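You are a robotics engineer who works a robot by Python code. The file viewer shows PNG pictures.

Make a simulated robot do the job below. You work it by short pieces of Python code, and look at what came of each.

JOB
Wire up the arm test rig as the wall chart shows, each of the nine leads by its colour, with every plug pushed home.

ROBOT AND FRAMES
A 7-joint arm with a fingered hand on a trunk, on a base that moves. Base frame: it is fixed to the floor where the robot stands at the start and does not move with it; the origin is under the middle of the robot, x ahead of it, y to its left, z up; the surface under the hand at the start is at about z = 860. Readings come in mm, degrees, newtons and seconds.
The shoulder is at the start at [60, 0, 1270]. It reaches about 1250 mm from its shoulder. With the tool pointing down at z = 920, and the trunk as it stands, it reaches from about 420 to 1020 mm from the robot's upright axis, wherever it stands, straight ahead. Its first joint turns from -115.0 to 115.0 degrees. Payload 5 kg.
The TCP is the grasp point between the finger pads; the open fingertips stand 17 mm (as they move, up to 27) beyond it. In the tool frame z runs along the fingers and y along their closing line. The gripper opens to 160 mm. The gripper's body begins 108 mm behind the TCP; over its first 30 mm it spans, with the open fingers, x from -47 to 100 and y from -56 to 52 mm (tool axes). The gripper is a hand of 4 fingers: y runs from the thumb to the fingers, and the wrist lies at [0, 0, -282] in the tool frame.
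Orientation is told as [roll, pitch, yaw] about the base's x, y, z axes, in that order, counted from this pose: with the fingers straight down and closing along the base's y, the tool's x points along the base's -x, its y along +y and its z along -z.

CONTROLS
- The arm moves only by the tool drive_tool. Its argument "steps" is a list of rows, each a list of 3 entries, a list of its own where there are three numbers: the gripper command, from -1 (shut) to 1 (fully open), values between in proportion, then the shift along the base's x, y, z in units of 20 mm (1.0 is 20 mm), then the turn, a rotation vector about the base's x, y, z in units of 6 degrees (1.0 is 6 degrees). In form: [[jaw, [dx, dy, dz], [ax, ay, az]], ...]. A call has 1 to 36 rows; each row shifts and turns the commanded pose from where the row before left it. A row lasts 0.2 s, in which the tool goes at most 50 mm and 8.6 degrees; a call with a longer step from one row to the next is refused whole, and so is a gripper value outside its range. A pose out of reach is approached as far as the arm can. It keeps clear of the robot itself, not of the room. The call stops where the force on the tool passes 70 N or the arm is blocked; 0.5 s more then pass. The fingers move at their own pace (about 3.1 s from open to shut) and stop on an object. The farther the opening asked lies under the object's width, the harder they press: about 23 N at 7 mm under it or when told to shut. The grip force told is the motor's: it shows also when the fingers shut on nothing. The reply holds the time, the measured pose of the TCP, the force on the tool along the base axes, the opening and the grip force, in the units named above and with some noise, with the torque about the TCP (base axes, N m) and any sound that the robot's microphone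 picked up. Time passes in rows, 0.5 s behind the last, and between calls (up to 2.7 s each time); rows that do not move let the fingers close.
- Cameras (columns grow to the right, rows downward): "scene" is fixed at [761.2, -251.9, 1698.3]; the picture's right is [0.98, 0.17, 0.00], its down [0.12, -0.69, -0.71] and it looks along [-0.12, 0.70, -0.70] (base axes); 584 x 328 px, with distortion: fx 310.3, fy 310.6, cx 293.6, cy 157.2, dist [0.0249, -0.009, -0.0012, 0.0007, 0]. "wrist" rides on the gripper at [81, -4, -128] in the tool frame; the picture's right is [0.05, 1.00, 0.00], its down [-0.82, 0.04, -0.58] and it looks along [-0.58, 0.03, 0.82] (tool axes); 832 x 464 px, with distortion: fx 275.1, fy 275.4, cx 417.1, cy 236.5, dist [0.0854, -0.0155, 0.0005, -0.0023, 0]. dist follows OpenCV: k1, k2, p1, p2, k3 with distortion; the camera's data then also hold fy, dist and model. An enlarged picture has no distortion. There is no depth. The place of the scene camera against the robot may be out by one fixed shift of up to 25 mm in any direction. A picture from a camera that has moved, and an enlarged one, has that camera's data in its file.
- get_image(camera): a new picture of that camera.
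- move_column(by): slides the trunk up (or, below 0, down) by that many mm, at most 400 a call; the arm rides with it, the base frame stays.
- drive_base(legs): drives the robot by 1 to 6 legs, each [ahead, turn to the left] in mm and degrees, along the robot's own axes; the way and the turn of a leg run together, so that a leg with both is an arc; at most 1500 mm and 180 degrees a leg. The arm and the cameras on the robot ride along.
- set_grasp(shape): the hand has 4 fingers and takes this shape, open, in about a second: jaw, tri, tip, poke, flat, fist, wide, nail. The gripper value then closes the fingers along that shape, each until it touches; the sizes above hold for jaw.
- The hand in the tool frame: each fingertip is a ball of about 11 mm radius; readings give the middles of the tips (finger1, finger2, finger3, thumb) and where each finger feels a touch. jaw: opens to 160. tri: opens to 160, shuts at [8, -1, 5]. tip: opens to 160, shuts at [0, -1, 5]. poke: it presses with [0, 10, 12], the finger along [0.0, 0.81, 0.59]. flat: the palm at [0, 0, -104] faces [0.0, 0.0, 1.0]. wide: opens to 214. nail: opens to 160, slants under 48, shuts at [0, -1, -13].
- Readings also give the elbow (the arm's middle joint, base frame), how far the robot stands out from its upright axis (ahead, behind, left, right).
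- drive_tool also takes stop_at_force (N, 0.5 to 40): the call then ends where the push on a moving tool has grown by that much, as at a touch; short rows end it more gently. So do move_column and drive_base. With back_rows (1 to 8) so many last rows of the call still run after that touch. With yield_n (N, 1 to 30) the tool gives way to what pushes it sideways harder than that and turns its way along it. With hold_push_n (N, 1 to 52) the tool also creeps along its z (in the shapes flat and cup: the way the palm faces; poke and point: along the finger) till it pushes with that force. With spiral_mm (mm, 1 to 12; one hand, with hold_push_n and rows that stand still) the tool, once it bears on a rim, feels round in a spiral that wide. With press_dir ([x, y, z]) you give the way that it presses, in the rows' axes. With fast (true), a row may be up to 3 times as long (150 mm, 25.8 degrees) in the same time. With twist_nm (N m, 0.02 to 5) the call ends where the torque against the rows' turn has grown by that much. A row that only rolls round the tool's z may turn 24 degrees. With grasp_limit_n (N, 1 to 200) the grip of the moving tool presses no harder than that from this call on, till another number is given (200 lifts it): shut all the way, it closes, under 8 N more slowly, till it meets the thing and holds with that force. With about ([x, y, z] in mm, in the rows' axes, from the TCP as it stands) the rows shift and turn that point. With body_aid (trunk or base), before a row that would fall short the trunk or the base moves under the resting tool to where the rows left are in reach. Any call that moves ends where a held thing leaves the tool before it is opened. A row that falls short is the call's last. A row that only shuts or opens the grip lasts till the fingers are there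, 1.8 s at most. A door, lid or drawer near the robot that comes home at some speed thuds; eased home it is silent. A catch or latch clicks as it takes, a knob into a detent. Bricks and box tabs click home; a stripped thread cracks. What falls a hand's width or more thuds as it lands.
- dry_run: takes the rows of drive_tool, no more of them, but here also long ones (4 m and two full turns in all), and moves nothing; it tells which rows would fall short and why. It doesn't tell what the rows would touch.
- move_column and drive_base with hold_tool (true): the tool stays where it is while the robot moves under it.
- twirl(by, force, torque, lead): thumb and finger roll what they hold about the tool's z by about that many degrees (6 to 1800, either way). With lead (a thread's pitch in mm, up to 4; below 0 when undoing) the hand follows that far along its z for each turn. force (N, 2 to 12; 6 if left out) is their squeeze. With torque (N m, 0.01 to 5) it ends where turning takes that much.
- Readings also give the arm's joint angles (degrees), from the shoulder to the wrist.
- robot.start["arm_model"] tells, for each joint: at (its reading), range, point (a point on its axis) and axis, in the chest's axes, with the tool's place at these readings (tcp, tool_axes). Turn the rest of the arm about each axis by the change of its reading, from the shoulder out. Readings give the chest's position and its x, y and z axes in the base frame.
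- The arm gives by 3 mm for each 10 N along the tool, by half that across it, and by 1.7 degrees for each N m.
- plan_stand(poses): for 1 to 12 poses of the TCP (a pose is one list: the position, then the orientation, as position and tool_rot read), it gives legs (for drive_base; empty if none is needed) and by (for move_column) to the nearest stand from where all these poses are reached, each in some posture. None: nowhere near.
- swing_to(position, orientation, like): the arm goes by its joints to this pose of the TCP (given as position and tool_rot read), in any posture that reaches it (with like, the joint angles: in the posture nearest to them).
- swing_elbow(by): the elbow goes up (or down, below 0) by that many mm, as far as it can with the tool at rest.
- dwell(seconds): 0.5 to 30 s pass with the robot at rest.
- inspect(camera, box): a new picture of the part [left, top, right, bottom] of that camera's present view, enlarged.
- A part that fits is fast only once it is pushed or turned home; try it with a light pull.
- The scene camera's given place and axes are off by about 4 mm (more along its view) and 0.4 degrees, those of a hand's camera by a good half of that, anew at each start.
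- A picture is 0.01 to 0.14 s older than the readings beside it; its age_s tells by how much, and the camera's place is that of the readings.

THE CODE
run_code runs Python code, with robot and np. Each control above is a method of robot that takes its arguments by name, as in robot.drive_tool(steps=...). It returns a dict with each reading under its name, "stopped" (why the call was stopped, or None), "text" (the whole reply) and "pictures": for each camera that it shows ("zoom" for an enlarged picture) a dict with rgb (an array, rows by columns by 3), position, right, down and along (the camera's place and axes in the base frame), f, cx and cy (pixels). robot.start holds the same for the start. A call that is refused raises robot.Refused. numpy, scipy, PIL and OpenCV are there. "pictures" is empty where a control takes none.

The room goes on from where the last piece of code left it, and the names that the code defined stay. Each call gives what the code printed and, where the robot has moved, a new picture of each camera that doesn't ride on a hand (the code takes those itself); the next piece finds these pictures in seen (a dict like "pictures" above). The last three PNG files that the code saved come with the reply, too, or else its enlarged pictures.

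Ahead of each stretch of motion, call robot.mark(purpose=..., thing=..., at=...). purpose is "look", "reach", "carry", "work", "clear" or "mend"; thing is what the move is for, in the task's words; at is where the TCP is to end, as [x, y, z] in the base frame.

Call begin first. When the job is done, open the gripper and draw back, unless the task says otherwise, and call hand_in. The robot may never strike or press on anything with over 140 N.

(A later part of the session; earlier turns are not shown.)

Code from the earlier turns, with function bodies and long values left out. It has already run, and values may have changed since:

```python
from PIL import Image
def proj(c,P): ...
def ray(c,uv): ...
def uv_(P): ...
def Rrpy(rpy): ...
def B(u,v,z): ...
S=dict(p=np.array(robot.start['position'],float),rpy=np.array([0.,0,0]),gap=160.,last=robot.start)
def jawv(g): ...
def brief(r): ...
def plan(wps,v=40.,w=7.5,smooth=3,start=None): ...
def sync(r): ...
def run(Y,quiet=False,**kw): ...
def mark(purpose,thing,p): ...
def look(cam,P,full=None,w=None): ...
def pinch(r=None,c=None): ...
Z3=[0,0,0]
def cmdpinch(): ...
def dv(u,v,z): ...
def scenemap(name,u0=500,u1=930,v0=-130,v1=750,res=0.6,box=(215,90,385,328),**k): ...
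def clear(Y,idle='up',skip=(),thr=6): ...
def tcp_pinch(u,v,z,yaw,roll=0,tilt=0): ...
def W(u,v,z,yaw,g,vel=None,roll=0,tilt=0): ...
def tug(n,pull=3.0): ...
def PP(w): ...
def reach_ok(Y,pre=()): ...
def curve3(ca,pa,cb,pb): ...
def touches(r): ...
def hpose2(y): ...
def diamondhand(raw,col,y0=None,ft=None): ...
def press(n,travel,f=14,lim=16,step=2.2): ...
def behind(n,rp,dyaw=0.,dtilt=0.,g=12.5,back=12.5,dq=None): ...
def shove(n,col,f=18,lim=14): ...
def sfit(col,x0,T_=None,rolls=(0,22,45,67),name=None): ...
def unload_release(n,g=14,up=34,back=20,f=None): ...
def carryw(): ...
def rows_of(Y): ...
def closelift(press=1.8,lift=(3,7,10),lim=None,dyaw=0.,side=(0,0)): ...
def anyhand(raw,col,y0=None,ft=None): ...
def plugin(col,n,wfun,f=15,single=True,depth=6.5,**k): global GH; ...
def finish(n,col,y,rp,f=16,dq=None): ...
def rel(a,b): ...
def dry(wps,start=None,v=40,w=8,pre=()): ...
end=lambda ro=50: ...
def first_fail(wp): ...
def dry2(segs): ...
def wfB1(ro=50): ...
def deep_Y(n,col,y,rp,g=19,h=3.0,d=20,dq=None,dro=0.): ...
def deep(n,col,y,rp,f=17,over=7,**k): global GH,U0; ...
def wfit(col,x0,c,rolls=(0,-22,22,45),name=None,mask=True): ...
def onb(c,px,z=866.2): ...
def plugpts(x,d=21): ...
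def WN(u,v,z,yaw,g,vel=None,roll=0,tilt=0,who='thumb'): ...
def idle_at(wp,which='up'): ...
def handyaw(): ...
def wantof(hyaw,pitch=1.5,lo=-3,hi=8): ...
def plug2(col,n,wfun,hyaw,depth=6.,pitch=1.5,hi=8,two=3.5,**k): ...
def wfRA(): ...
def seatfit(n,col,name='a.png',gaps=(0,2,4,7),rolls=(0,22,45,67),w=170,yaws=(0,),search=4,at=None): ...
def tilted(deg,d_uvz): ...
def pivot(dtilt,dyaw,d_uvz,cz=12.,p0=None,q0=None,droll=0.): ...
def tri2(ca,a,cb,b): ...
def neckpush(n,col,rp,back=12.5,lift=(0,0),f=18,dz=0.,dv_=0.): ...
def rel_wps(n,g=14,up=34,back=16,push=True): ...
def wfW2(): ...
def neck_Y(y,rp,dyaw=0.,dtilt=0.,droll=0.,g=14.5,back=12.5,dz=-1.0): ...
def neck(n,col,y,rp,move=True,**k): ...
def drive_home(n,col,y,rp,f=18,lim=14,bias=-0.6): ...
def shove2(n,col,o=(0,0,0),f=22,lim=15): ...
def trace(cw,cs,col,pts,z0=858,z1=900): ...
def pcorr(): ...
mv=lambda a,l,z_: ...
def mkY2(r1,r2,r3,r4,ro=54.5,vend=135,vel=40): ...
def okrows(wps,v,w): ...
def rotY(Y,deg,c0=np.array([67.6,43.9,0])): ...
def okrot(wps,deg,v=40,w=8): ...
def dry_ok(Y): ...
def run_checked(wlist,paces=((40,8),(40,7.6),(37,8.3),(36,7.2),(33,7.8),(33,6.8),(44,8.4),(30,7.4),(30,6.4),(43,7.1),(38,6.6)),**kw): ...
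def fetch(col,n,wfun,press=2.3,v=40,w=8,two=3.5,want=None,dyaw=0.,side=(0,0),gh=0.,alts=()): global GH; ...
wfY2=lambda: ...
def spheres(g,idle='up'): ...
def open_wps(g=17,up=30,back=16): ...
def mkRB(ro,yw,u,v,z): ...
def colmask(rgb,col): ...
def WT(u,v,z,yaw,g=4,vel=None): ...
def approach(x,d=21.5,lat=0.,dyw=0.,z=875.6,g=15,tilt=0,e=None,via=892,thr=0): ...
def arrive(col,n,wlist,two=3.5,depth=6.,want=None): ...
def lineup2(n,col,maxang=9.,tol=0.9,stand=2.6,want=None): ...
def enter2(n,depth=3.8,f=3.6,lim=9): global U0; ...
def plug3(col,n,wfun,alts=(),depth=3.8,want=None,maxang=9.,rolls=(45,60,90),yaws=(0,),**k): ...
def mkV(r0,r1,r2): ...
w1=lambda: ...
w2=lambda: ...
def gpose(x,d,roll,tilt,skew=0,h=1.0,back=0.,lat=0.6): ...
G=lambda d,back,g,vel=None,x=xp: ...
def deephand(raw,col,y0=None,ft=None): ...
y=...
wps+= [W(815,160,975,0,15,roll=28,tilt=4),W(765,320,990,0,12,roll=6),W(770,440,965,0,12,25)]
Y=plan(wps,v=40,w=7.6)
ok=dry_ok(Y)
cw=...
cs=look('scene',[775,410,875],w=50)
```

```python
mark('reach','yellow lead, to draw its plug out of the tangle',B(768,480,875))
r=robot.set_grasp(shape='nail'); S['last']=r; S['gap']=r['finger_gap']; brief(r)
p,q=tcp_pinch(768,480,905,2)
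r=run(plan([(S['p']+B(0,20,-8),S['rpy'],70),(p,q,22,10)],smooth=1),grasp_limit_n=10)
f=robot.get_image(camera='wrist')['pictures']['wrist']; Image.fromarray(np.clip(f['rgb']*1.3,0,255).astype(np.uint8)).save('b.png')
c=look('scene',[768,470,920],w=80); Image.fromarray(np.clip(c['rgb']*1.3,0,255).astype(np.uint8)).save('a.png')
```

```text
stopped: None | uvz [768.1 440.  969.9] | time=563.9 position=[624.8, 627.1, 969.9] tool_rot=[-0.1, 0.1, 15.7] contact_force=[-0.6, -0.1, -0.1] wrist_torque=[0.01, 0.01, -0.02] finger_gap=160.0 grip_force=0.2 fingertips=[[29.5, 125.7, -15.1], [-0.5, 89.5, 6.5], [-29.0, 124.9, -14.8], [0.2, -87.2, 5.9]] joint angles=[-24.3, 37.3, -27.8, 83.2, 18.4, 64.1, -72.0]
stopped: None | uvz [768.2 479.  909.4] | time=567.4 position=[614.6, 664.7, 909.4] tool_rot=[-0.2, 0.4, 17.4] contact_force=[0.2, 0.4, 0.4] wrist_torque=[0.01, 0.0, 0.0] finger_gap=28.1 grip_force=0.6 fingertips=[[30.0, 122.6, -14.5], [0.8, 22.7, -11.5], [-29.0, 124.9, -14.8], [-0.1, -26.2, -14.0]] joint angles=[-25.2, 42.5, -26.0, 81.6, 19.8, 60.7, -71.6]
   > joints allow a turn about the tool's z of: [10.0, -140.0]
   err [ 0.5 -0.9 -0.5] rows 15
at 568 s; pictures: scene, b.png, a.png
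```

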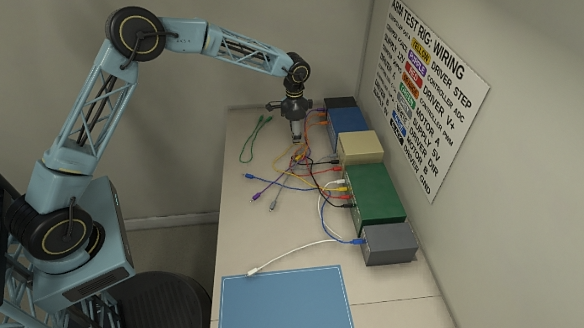

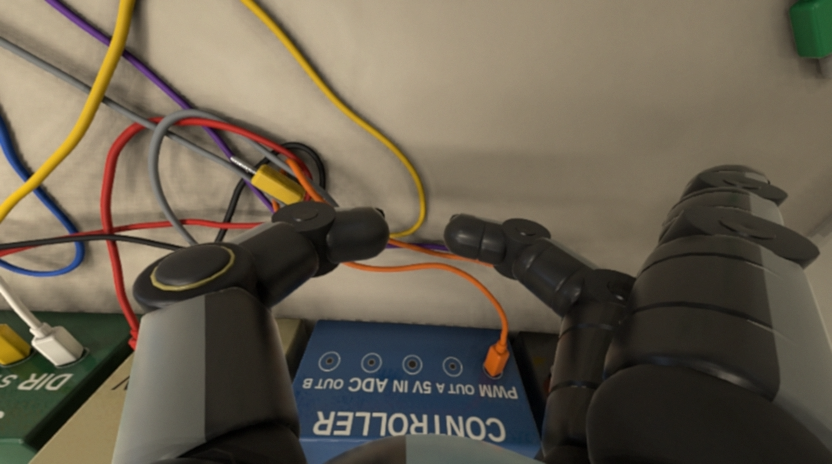

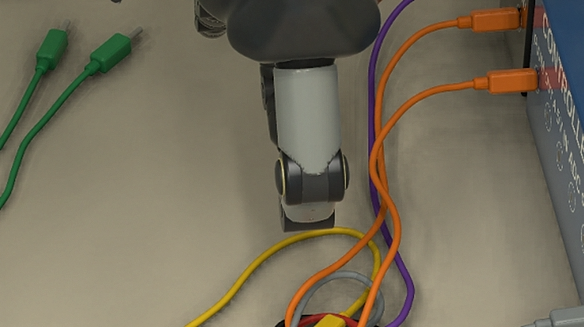

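```python
f=robot.get_image(camera='wrist')['pictures']['wrist']; cw=look('wrist',[770,480,862],full=f,w=200); e_=pinch(c=cw)-cmdpinch(); print(e_)
Image.fromarray(np.clip(cw['rgb']*1.3,0,255).astype(np.uint8)).save('a.png')
for P in ([762.6,478,862.5],[781.2,484,862.5]): print(proj(cw,B(*P))[0].round())
def WK(u,v,z,yaw,g,vel=None,roll=3):
    """nail shape: by the point between the nails' edges"""
    p,q=tcp_pinch(0,0,0,yaw,roll); p=B(u,v,z)-Rrpy(q)@np.array([0,-1.5,0.])
    return (p,q,g) if vel is None else (p,q,g,vel)
r=run(plan([WK(770,481.5,872,6,14,10)],smooth=1),quiet=True)
r=run(plan([(S['p']+[0,0,-14],S['rpy'],14,3.0)],smooth=1),stop_at_force=2.5)
cw=look('wrist',[770,480,865],w=220); Image.fromarray(np.clip(cw['rgb']*1.3,0,255).astype(np.uint8)).save('b.png')
```

```text
[ 0.01316706 -1.46110462  0.21248077]
[408. 188.]
[434. 296.]
stopped: stopped in row 5: the force on the tool changed by as much as was asked; the commanded pose now lies on the row's line, as far along as the tool got | uvz [766.6 482.8 859.5] | time=570.7 position=[612.0, 668.0, 859.5] tool_rot=[3.0, -0.1, 21.5] contact_force=[0.7, 0.0, 0.8] wrist_torque=[-0.07, -0.01, 0.01] finger_gap=14.1 grip_force=0.1 fingertips=[[30.4, 124.8, -15.1], [0.0, 16.6, -11.7], [-29.4, 123.6, -15.8], [-0.1, -20.2, -13.8]] joint angles=[-22.3, 44.0, -21.9, 84.7, 22.0, 54.1, -77.8]
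   > joints allow a turn about the tool's z of: [30.0, -140.0]
   > stopped in row 5: the force on the tool changed by as much as was asked; the commanded pose now lies on the row's line, as far along as the tool got
   err [0. 0. 0.] rows 5
at 571 s; pictures: scene, a.png, b.png
```

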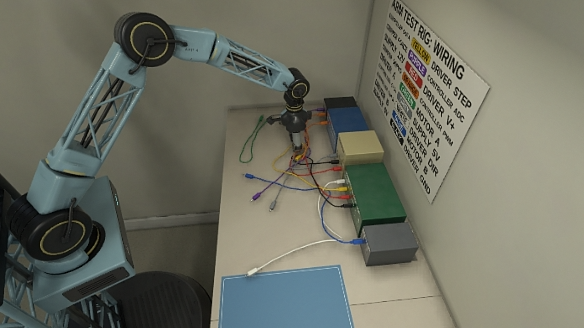

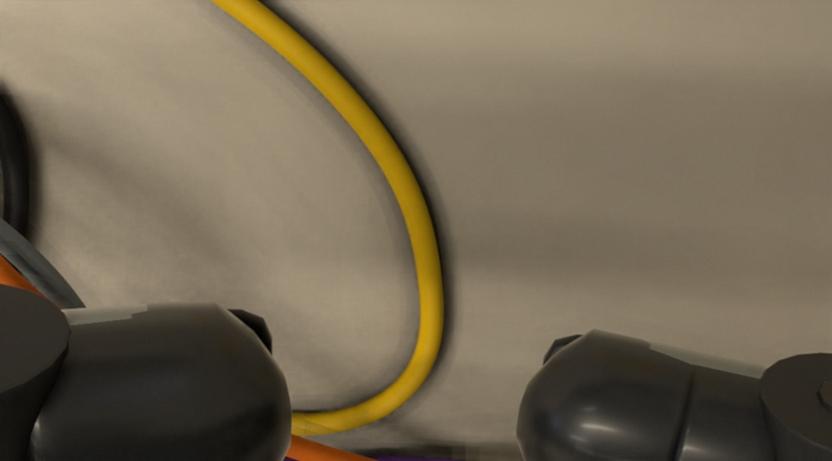

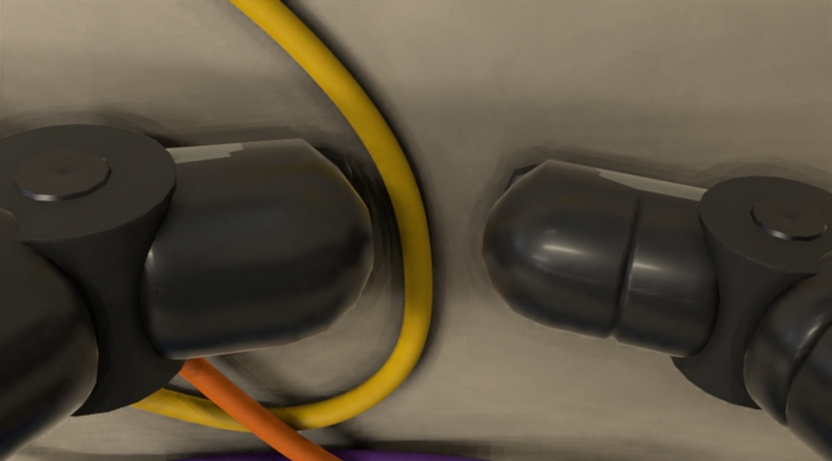

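```python
mark('work','yellow lead, drawing its plug out of the tangle',S['p']+B(-120,10,8))
r=robot.drive_tool(steps=[[jawv(14),dv(0,-1,-1.0),Z3],[-1,Z3,Z3],[-1,Z3,Z3]],grasp_limit_n=10,hold_push_n=3); S['last']=r; S['gap']=0.; sync(r); brief(r)
cw=look('wrist',[770,480,865],w=220); Image.fromarray(np.clip(cw['rgb']*1.3,0,255).astype(np.uint8)).save('b.png')
```

```text
stopped: None | uvz [766.7 481.1 859.9] | time=572.4 position=[612.6, 666.4, 859.9] tool_rot=[3.0, 0.3, 21.5] contact_force=[0.7, -0.6, 3.8] wrist_torque=[-0.07, -0.01, 0.03] finger_gap=0.2 grip_force=9.8 fingertips=[[30.8, 121.6, -12.0], [-0.1, 6.9, -11.3], [-30.3, 122.5, -11.5], [-0.4, -12.8, -14.3]] joint angles=[-22.0, 44.1, -21.7, 84.5, 22.0, 54.6, -78.0]
   > mean force: [0.07, -0.96, 4.74]
   > touch: [-, -, -, [0.2, -12.1, -1.8]]
   > joints allow a turn about the tool's z of: [30.0, -140.0]
at 572 s; pictures: scene, b.png
```

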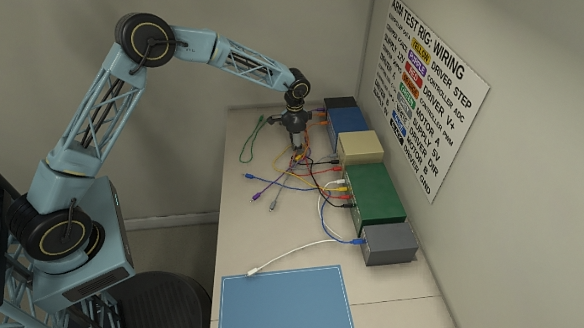

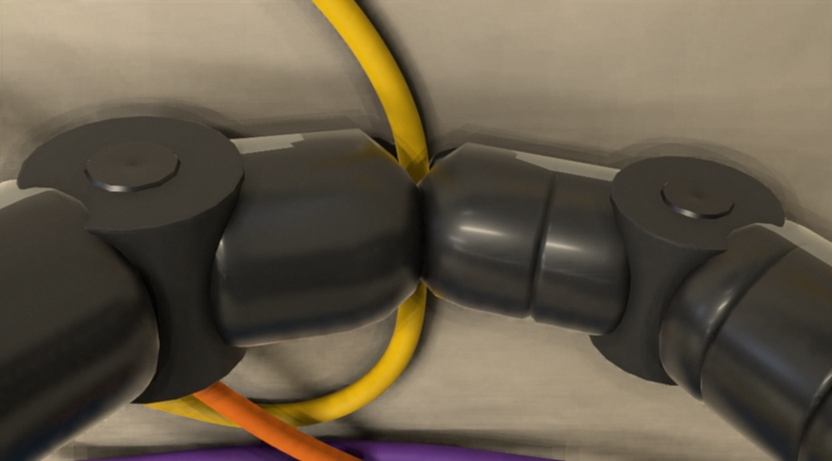

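```python
r=robot.drive_tool(steps=[[-1,Z3,Z3],[-1,dv(-3,0.5,0.5),Z3],[-1,dv(-6,1,0.2),Z3],[-1,dv(-7,1.5,0),Z3],[-1,dv(-7,1.5,0),Z3]],grasp_limit_n=23); S['last']=r; sync(r); brief(r)
cw=look('wrist',[765,470,865],w=330); Image.fromarray(np.clip(cw['rgb']*1.3,0,255).astype(np.uint8)).save('b.png')
T=scenemap('a.png',u0=640,u1=930,v0=200,v1=620,res=0.35,grid=20)
```

```text
stopped: None | uvz [747.5 485.7 860.8] | time=573.9 position=[592.9, 665.7, 860.8] tool_rot=[4.5, 0.1, 20.6] contact_force=[3.9, 3.4, 8.2] wrist_torque=[0.73, 0.24, -0.44] finger_gap=0.2 grip_force=22.8 fingertips=[[29.7, 102.5, 0.4], [0.6, 6.4, -10.7], [-31.1, 102.5, 0.7], [0.8, -11.2, -12.2]] joint angles=[-22.8, 42.0, -21.1, 88.1, 22.9, 52.2, -77.4]
   > touch: [[30.3, 101.0, 9.7], -, [-30.0, 99.9, 10.1], -]
   > joints allow a turn about the tool's z of: [20.0, -140.0]
at 574 s; pictures: scene, b.png, a.png
```

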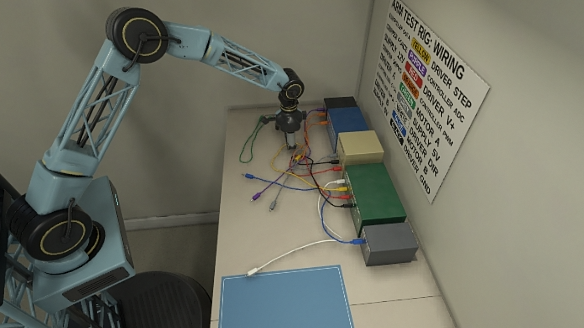

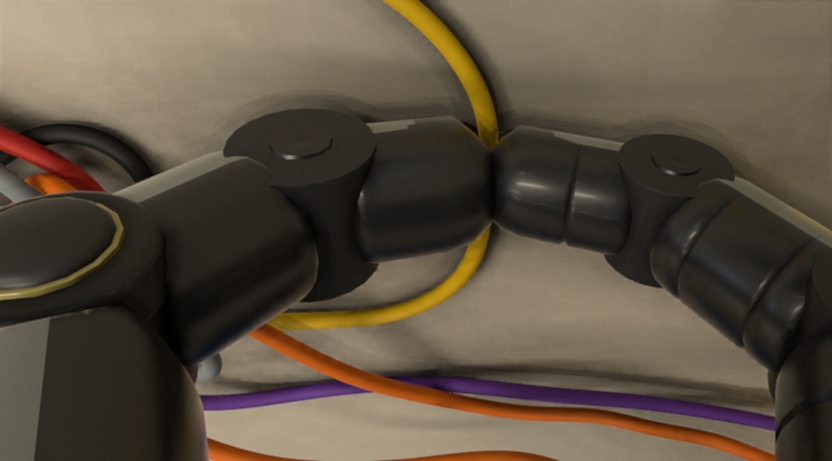

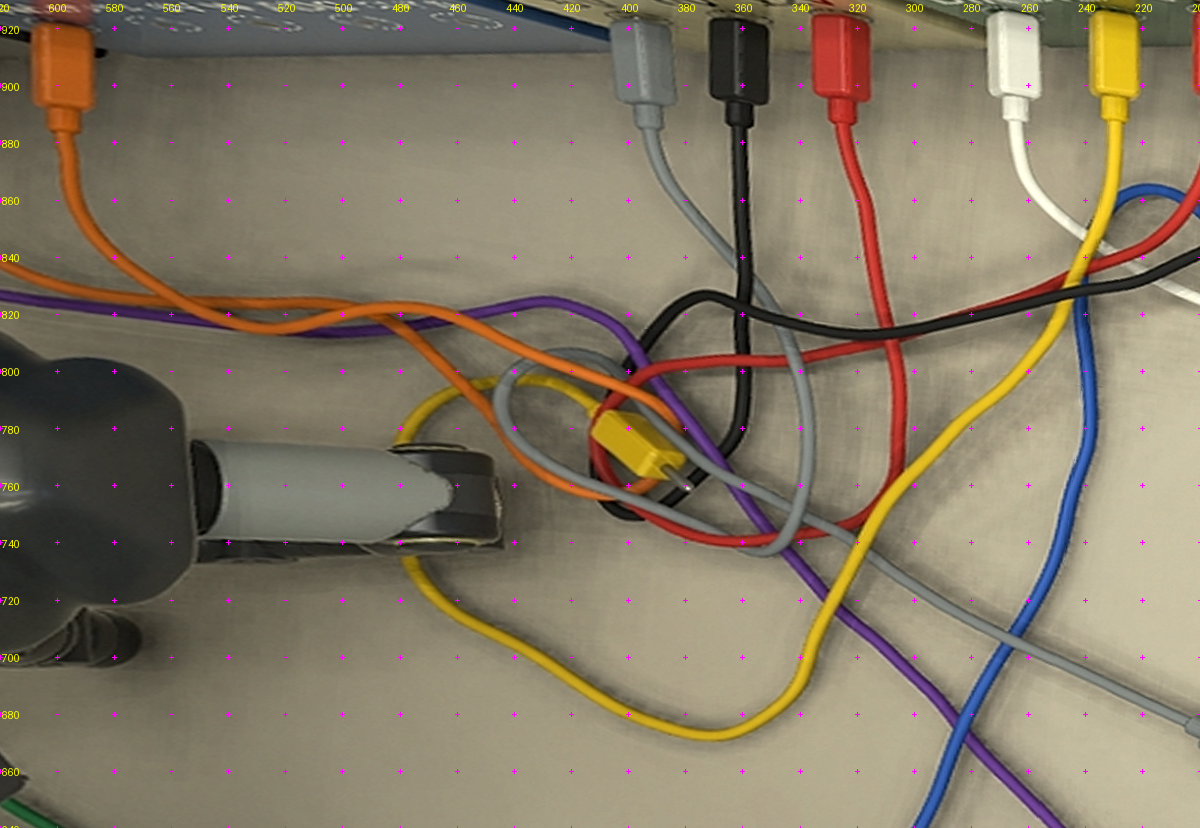

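```python
r=run(plan([WK(744,491,868,12,0,5,roll=10)],smooth=1,w=4))
r=run(plan([WK(728,520,874,25,0,5,roll=10),WK(700,548,880,25,0,5,roll=10)],smooth=1,w=4),stop_at_force=6)
cw=look('wrist',[745,490,865],w=420); Image.fromarray(np.clip(cw['rgb']*1.3,0,255).astype(np.uint8)).save('b.png')
T=scenemap('a.png',u0=640,u1=930,v0=200,v1=620,res=0.35,grid=20)
```

```text
stopped: None | uvz [740.  492.9 866.1] | time=575.5 position=[583.7, 670.7, 866.1] tool_rot=[8.3, 0.1, 28.1] contact_force=[-0.1, 0.5, 0.1] wrist_torque=[0.02, 0.02, -0.03] finger_gap=0.2 grip_force=23.0 fingertips=[[29.0, 95.1, 4.2], [0.6, 6.4, -10.7], [-29.9, 94.8, 5.2], [0.8, -11.2, -12.2]] joint angles=[-19.2, 40.6, -16.7, 89.2, 24.4, 51.3, -86.4]
   > joints allow a turn about the tool's z of: [50.0, -130.0]
   err [-3.7 -0.5 -2.2] rows 3
stopped: None | uvz [698.5 547.6 876.7] | time=578.8 position=[529.2, 712.5, 876.7] tool_rot=[8.3, -0.1, 41.0] contact_force=[3.0, -4.1, 0.1] wrist_torque=[-0.01, 0.01, -0.04] finger_gap=0.2 grip_force=22.9 fingertips=[[29.0, 95.1, 4.2], [0.3, 6.0, -10.0], [-29.9, 94.8, 5.2], [0.8, -11.2, -12.2]] joint angles=[-22.6, 40.1, -13.9, 87.7, 21.5, 53.2, -91.7]
   > joints allow a turn about the tool's z of: [30.0, -130.0]
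   err [-0.4 -1.9 -3.6] rows 15
at 580 s; pictures: scene, b.png, a.png
```

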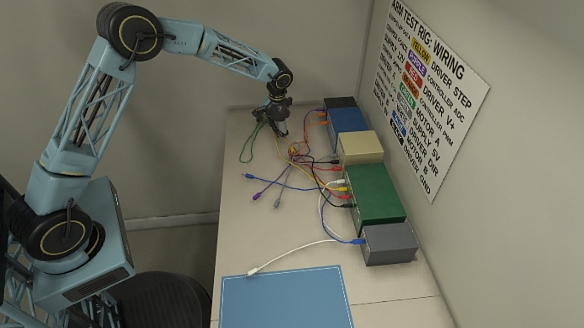

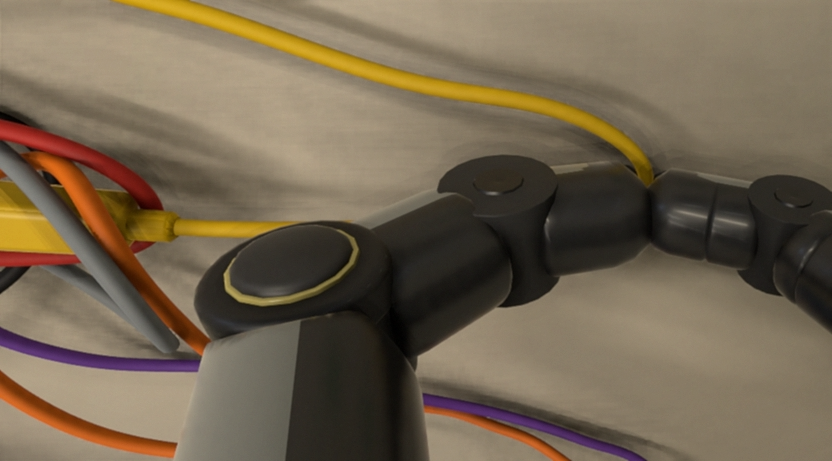

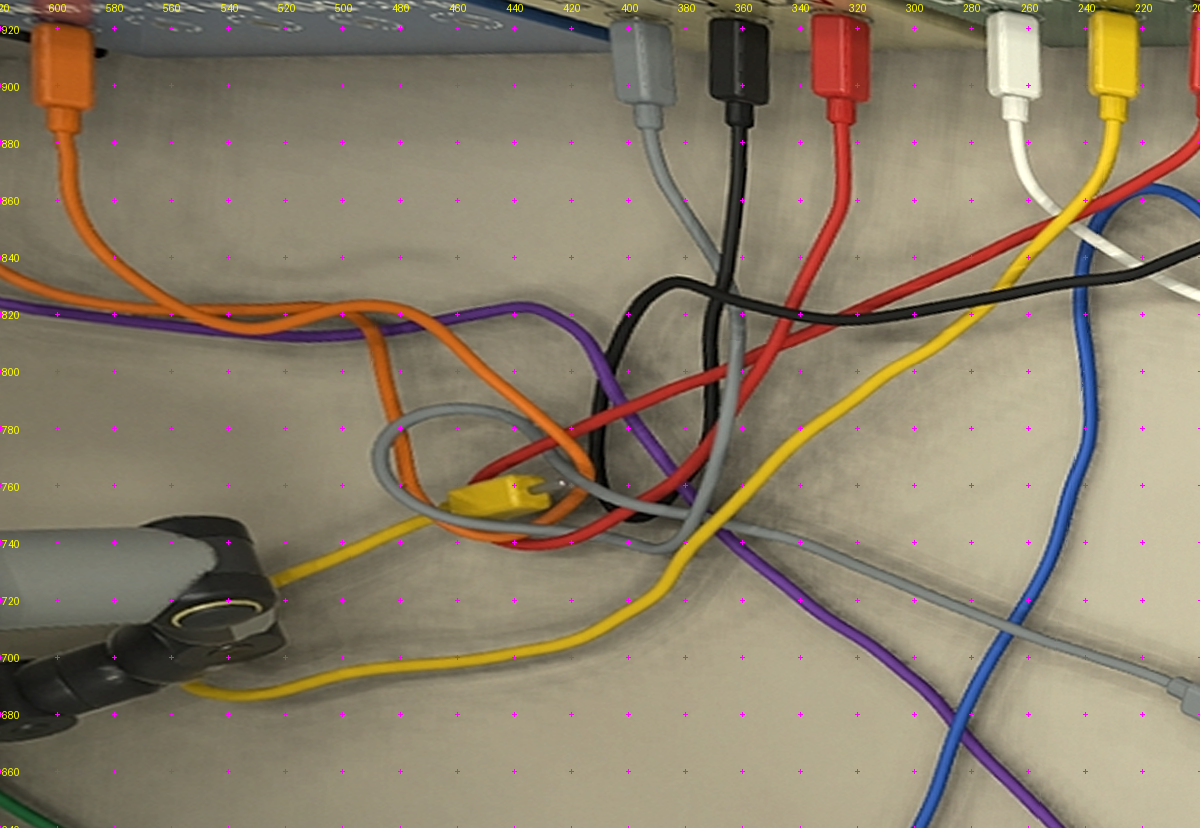

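```python
cs=look('scene',[755,435,875],w=36); Image.fromarray(np.clip(cs['rgb']*1.4,0,255).astype(np.uint8)).resize((1168,654),Image.BICUBIC).save('a.png')
cw=look('wrist',[755,435,872],w=170); Image.fromarray(np.clip(cw['rgb']*1.5,0,255).astype(np.uint8)).save('b.png')
```

```text
at 580 s; pictures: a.png, b.png
```

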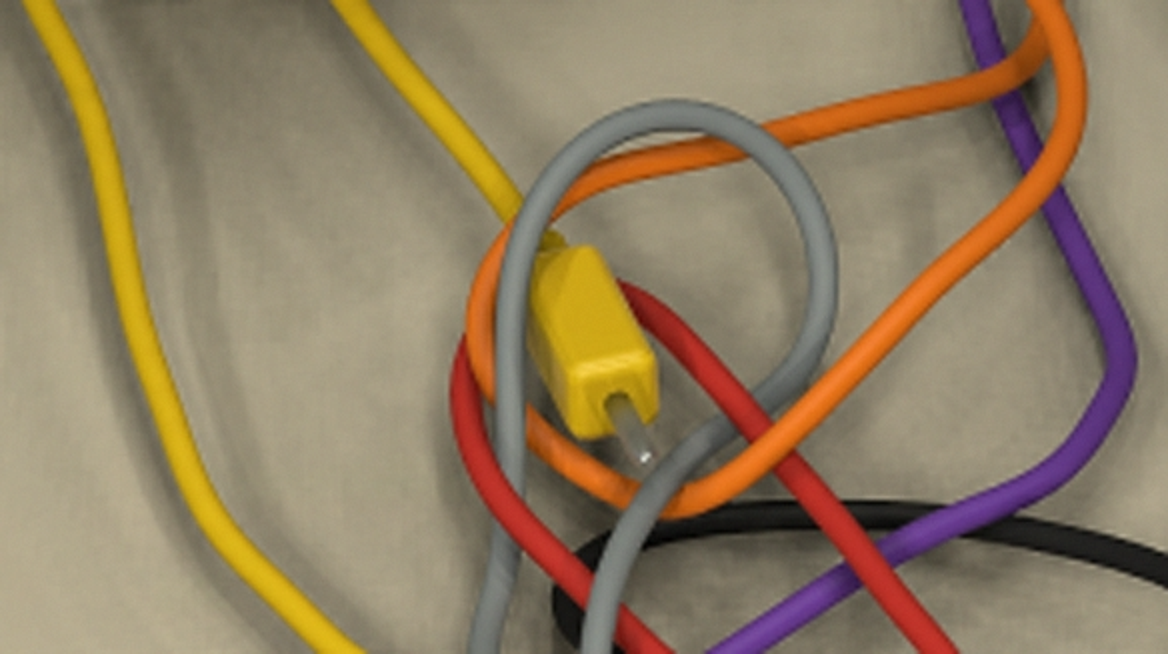

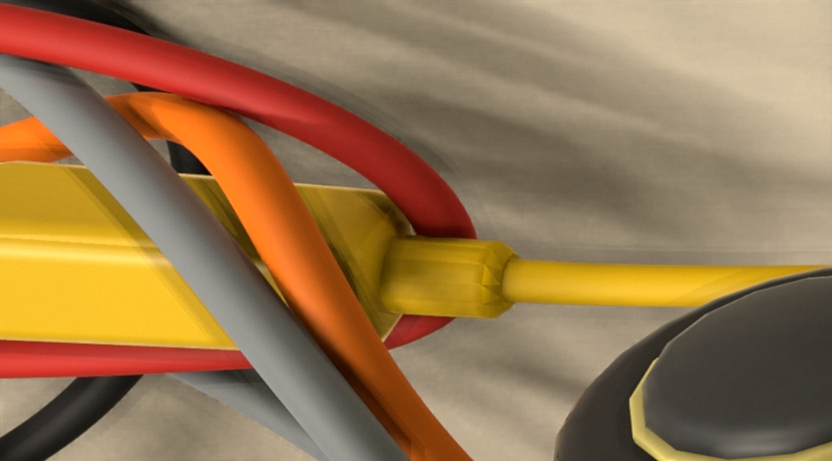

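```python
r=run(plan([WK(705,538,888,25,0,6,roll=10),WK(707,531,918,25,0,8,roll=10),WK(689,549,930,25,0,5,roll=10)],smooth=1,w=4),stop_at_force=5)
cw=look('wrist',[740,470,880],w=300); Image.fromarray(np.clip(cw['rgb']*1.3,0,255).astype(np.uint8)).save('b.png')
cs=look('scene',[745,450,885],w=60); Image.fromarray(np.clip(cs['rgb']*1.4,0,255).astype(np.uint8)).resize((1168,654),Image.BICUBIC).save('a.png')
```

```text
stopped: stopped in row 12: the force on the tool changed by as much as was asked; the commanded pose now lies on the row's line, as far along as the tool got | uvz [689.4 544.7 925.8] | time=583.9 position=[521.2, 707.3, 925.8] tool_rot=[8.3, 0.0, 41.0] contact_force=[1.7, -2.6, -0.4] wrist_torque=[-0.01, -0.04, -0.04] finger_gap=0.2 grip_force=23.6 fingertips=[[29.0, 95.1, 4.2], [0.3, 6.0, -10.0], [-29.9, 94.8, 5.2], [0.8, -11.2, -12.2]] joint angles=[-22.7, 36.4, -13.8, 87.7, 19.7, 56.7, -89.9]
   > joints allow a turn about the tool's z of: [30.0, -130.0]
   > stopped in row 12: the force on the tool changed by as much as was asked; the commanded pose now lies on the row's line, as far along as the tool got
   err [0. 0. 0.] rows 12
at 584 s; pictures: scene, b.png, a.png
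```

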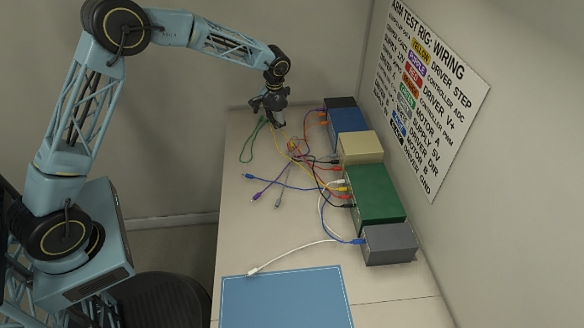

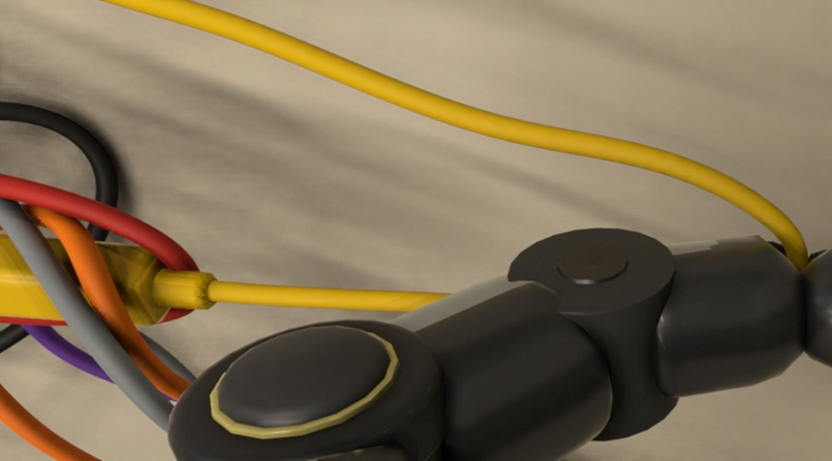

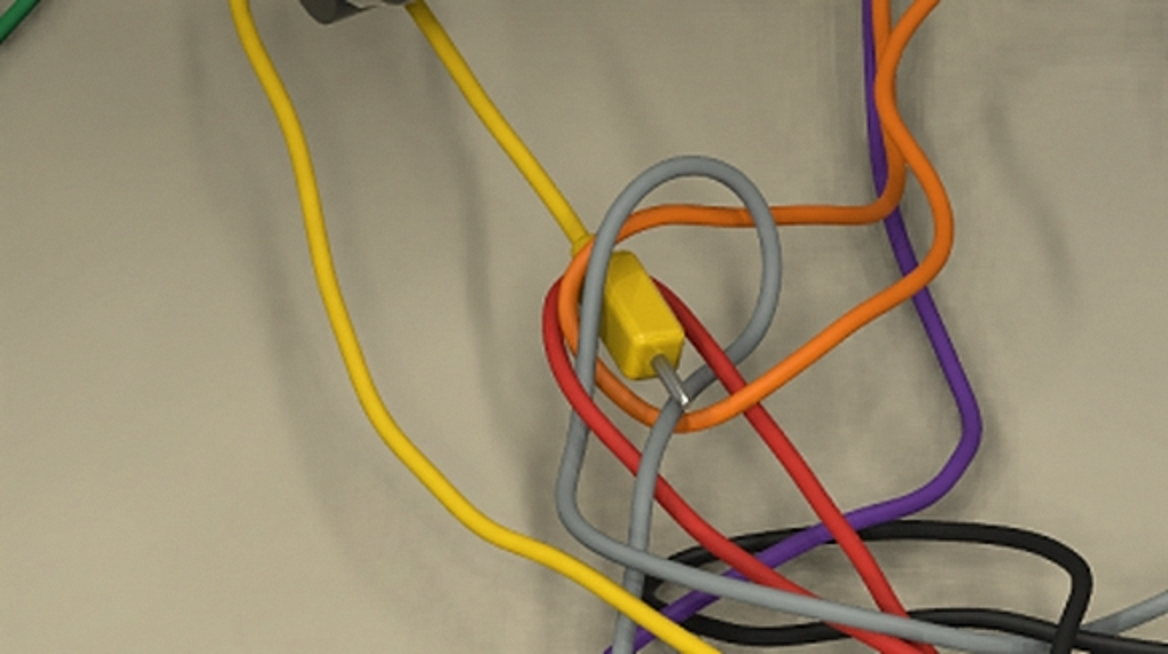

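```python
cs=look('scene',[745,447,900],w=22); Image.fromarray(np.clip(cs['rgb']*1.4,0,255).astype(np.uint8)).resize((1168,654),Image.BICUBIC).save('a.png')
cw=look('wrist',[742,450,898],w=120); Image.fromarray(np.clip(cw['rgb']*1.5,0,255).astype(np.uint8)).save('b.png')
print(uv_(cw['position']))
```

```text
[ 630.40799927  490.09260037 1045.64715959]
at 584 s; pictures: a.png, b.png
```

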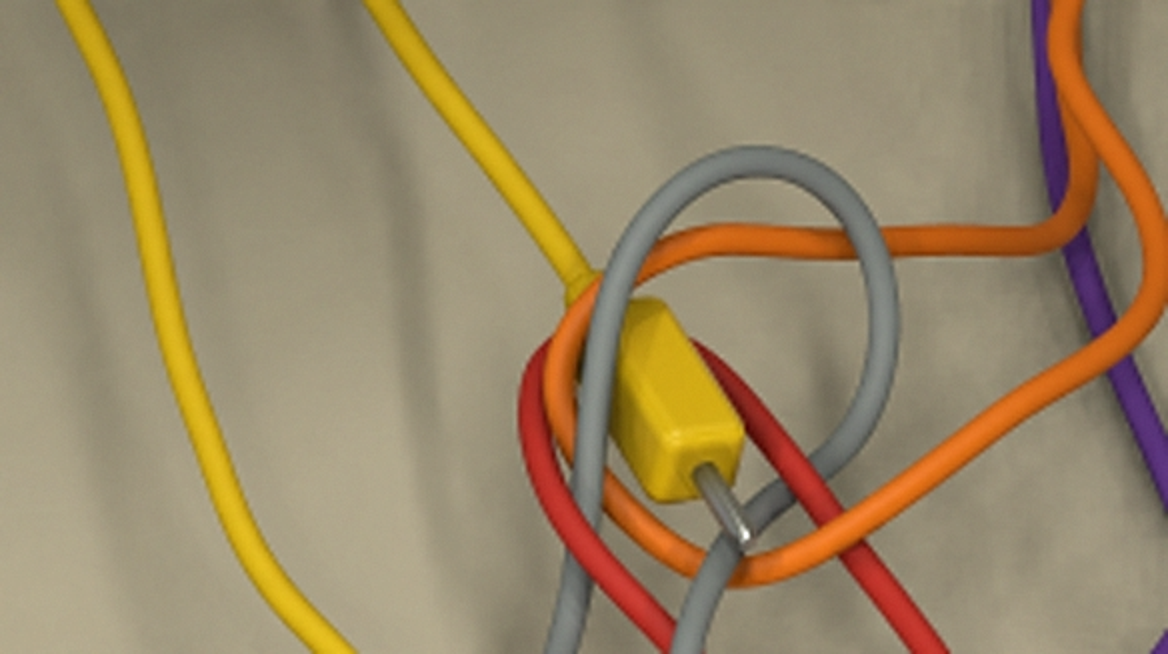

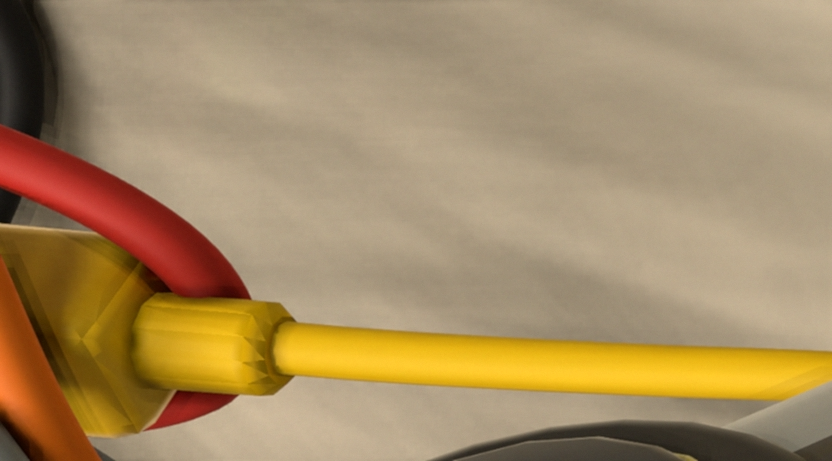

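```python
Pb,er=tri2(cs,(583/2,283/2),cw,(283,346)); print('boot end',Pb,er)
o,d=ray(cs,(745/2,540/2)); Q=B(*Pb); b=d@(o-Q); disc=b*b-((o-Q)@(o-Q)-49.3**2); print(disc)
for s in(-1,1):
    P=uv_(o+d*(-b+s*np.sqrt(max(disc,0)))); dd=P-Pb; print('tip',P.round(1),'yaw %.0f pitch %.0f'%(np.degrees(np.arctan2(dd[1],dd[0])),np.degrees(np.arcsin(dd[2]/49.3))))
for p_,s_ in trace(cw,cs,'red',[(5,160),(60,188),(120,222),(170,252),(205,285),(185,408)],870,925): print('red',p_.round(1),round(s_,1))
print(uv_(S['p']))
```

```text
boot end [744.9 447.3 911.4] 0.5
1014.487038829131
tip [760.2 400.5 909.4] yaw -72 pitch -2
tip [764.3 447.  866.1] yaw -1 pitch -67
red [736.6 429.6 910.6] 4.2
red [737.5 432.8 910.6] 2.9
red [738.6 436.5 910.9] 0.3
red [740.4 439.4 910.3] -6.7
red [775.7 427.2 870. ] -13.9
red [761.5 438.7 902.4] 2.5
[689.36473474 544.70082843 925.8       ]
at 584 s; pictures: none, as the robot has not moved
```

```python
wps=[WK(712,490,942,25,0,16,roll=8),WK(730,432,948,20,0,14,roll=8),WK(733,430,1022,20,0,9,roll=8)]
Y=plan(wps,smooth=2,w=4); print(dry_ok(Y)); r=run(Y)
cw=look('wrist',[750,435,920],w=420); Image.fromarray(np.clip(cw['rgb']*1.3,0,255).astype(np.uint8)).save('b.png')
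cs=look('scene',[750,435,930],w=90); Image.fromarray(np.clip(cs['rgb']*1.4,0,255).astype(np.uint8)).resize((1168,654),Image.BICUBIC).save('a.png')
```

```text
True
stopped: None | uvz [ 733.2  433.5 1021.6] | time=588.1 position=[592.8, 611.6, 1021.6] tool_rot=[8.3, 0.0, 35.6] contact_force=[0.5, 1.1, -0.9] wrist_torque=[-0.03, -0.04, -0.02] finger_gap=0.2 grip_force=22.7 fingertips=[[29.0, 95.1, 4.2], [0.3, 6.0, -10.0], [-29.9, 94.8, 5.2], [0.8, -11.2, -12.2]] joint angles=[-16.1, 28.7, -16.8, 87.9, 17.9, 64.6, -91.6]
   > joints allow a turn about the tool's z of: [70.0, -90.0]
   err [ 0.1  2.2 -0.6] rows 18
at 588 s; pictures: scene, b.png, a.png
```

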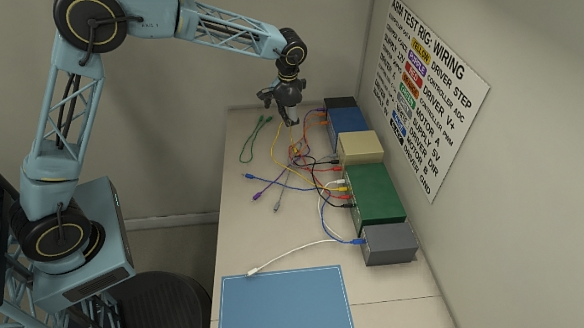

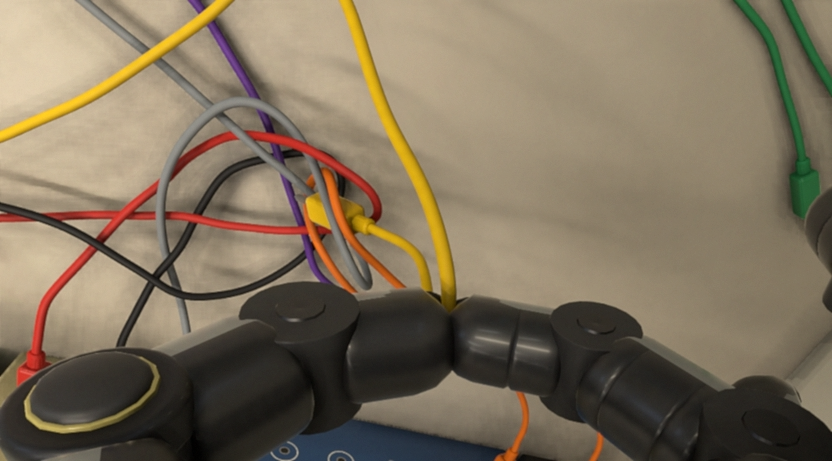

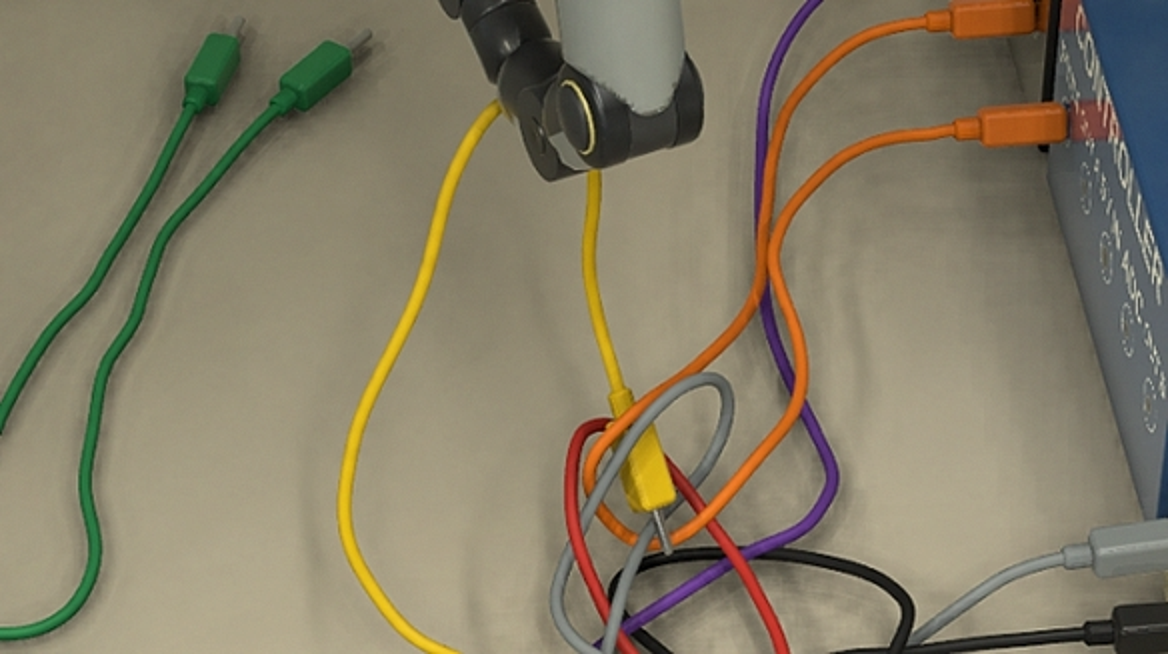

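```python
cs=look('scene',[765,425,920],w=36); Image.fromarray(np.clip(cs['rgb']*1.4,0,255).astype(np.uint8)).resize((1168,654),Image.BICUBIC).save('a.png')
cw=look('wrist',[765,425,920],w=139); Image.fromarray(np.clip(cw['rgb']*1.5,0,255).astype(np.uint8)).save('b.png')
```

```text
at 588 s; pictures: a.png, b.png
```

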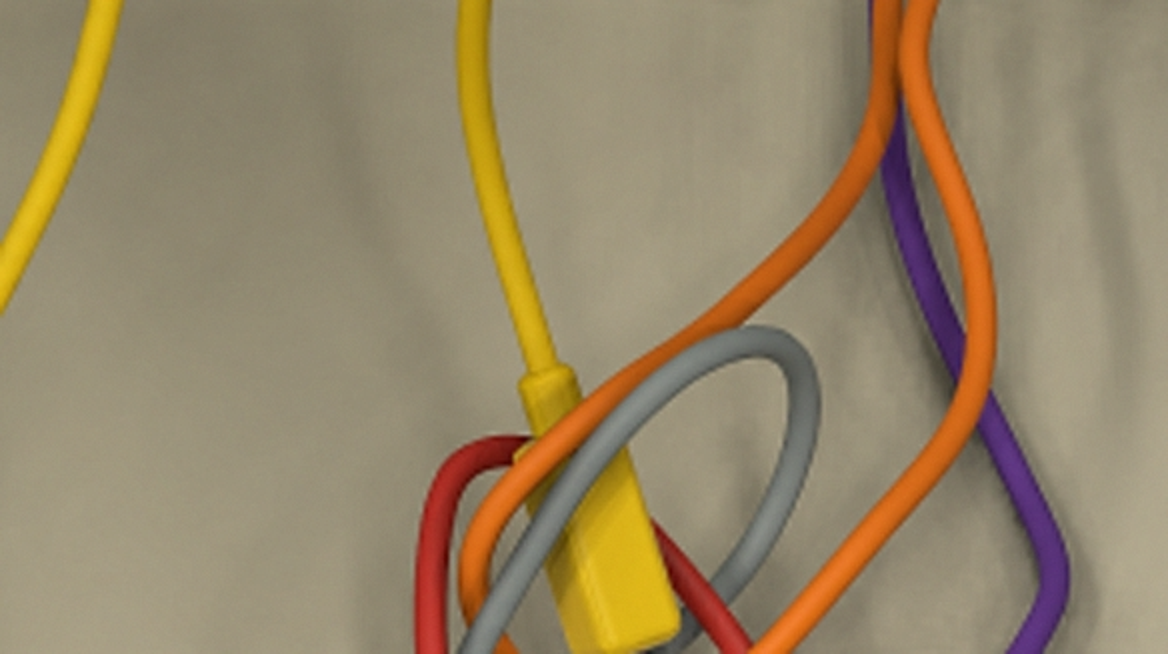

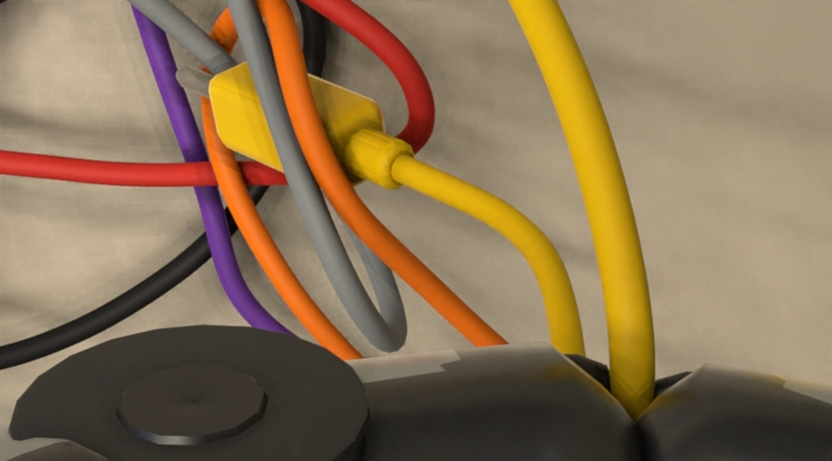

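```python
wps=[WK(722,470,1062,15,0,10,roll=8),WK(730,502,1062,8,0,10,roll=8)]
Y=plan(wps,smooth=2,w=4); print(dry_ok(Y)); r=run(Y)
cw=look('wrist',[750,470,960],w=420); Image.fromarray(np.clip(cw['rgb']*1.3,0,255).astype(np.uint8)).save('b.png')
cs=look('scene',[750,450,950],w=110); Image.fromarray(np.clip(cs['rgb']*1.4,0,255).astype(np.uint8)).resize((1168,654),Image.BICUBIC).save('a.png')
```

```text
True
stopped: None | uvz [ 729.6  502.8 1059.3] | time=590.9 position=[571.1, 677.5, 1059.3] tool_rot=[8.1, 0.2, 23.4] contact_force=[0.0, -1.3, -0.9] wrist_torque=[0.04, 0.0, -0.02] finger_gap=0.2 grip_force=23.1 fingertips=[[29.0, 95.1, 4.2], [0.3, 6.0, -10.0], [-29.9, 94.8, 5.2], [0.8, -11.2, -12.2]] joint angles=[-22.2, 30.7, -19.4, 80.2, 18.6, 68.5, -74.0]
   > joints allow a turn about the tool's z of: [30.0, -110.0]
   err [ 0.  -0.7 -2.9] rows 11
at 591 s; pictures: scene, b.png, a.png
```

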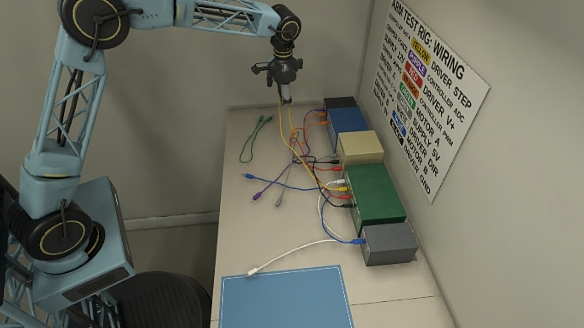

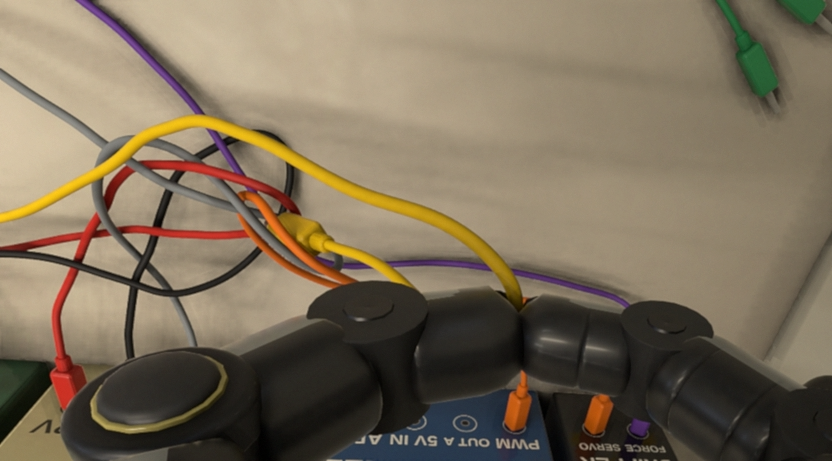

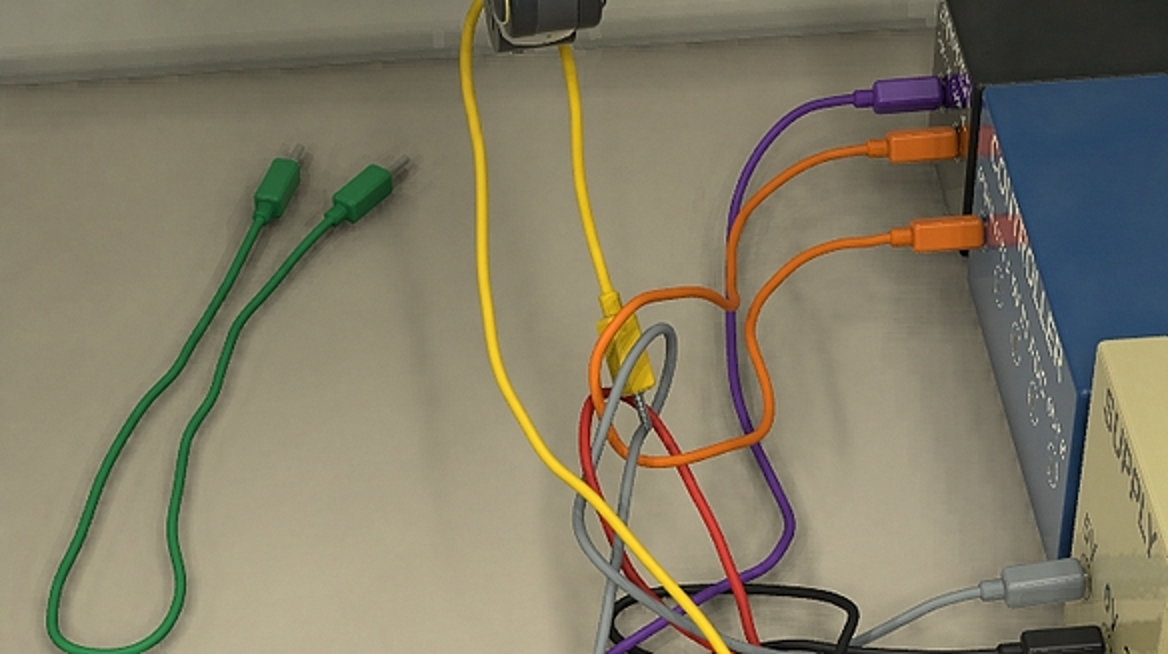

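```python
cs=look('scene',[760,475,965],w=36); Image.fromarray(np.clip(cs['rgb']*1.4,0,255).astype(np.uint8)).resize((1168,654),Image.BICUBIC).save('a.png')
cw=look('wrist',[760,462,955],w=139); Image.fromarray(np.clip(cw['rgb']*1.5,0,255).astype(np.uint8)).save('b.png')
```

```text
at 591 s; pictures: a.png, b.png
```

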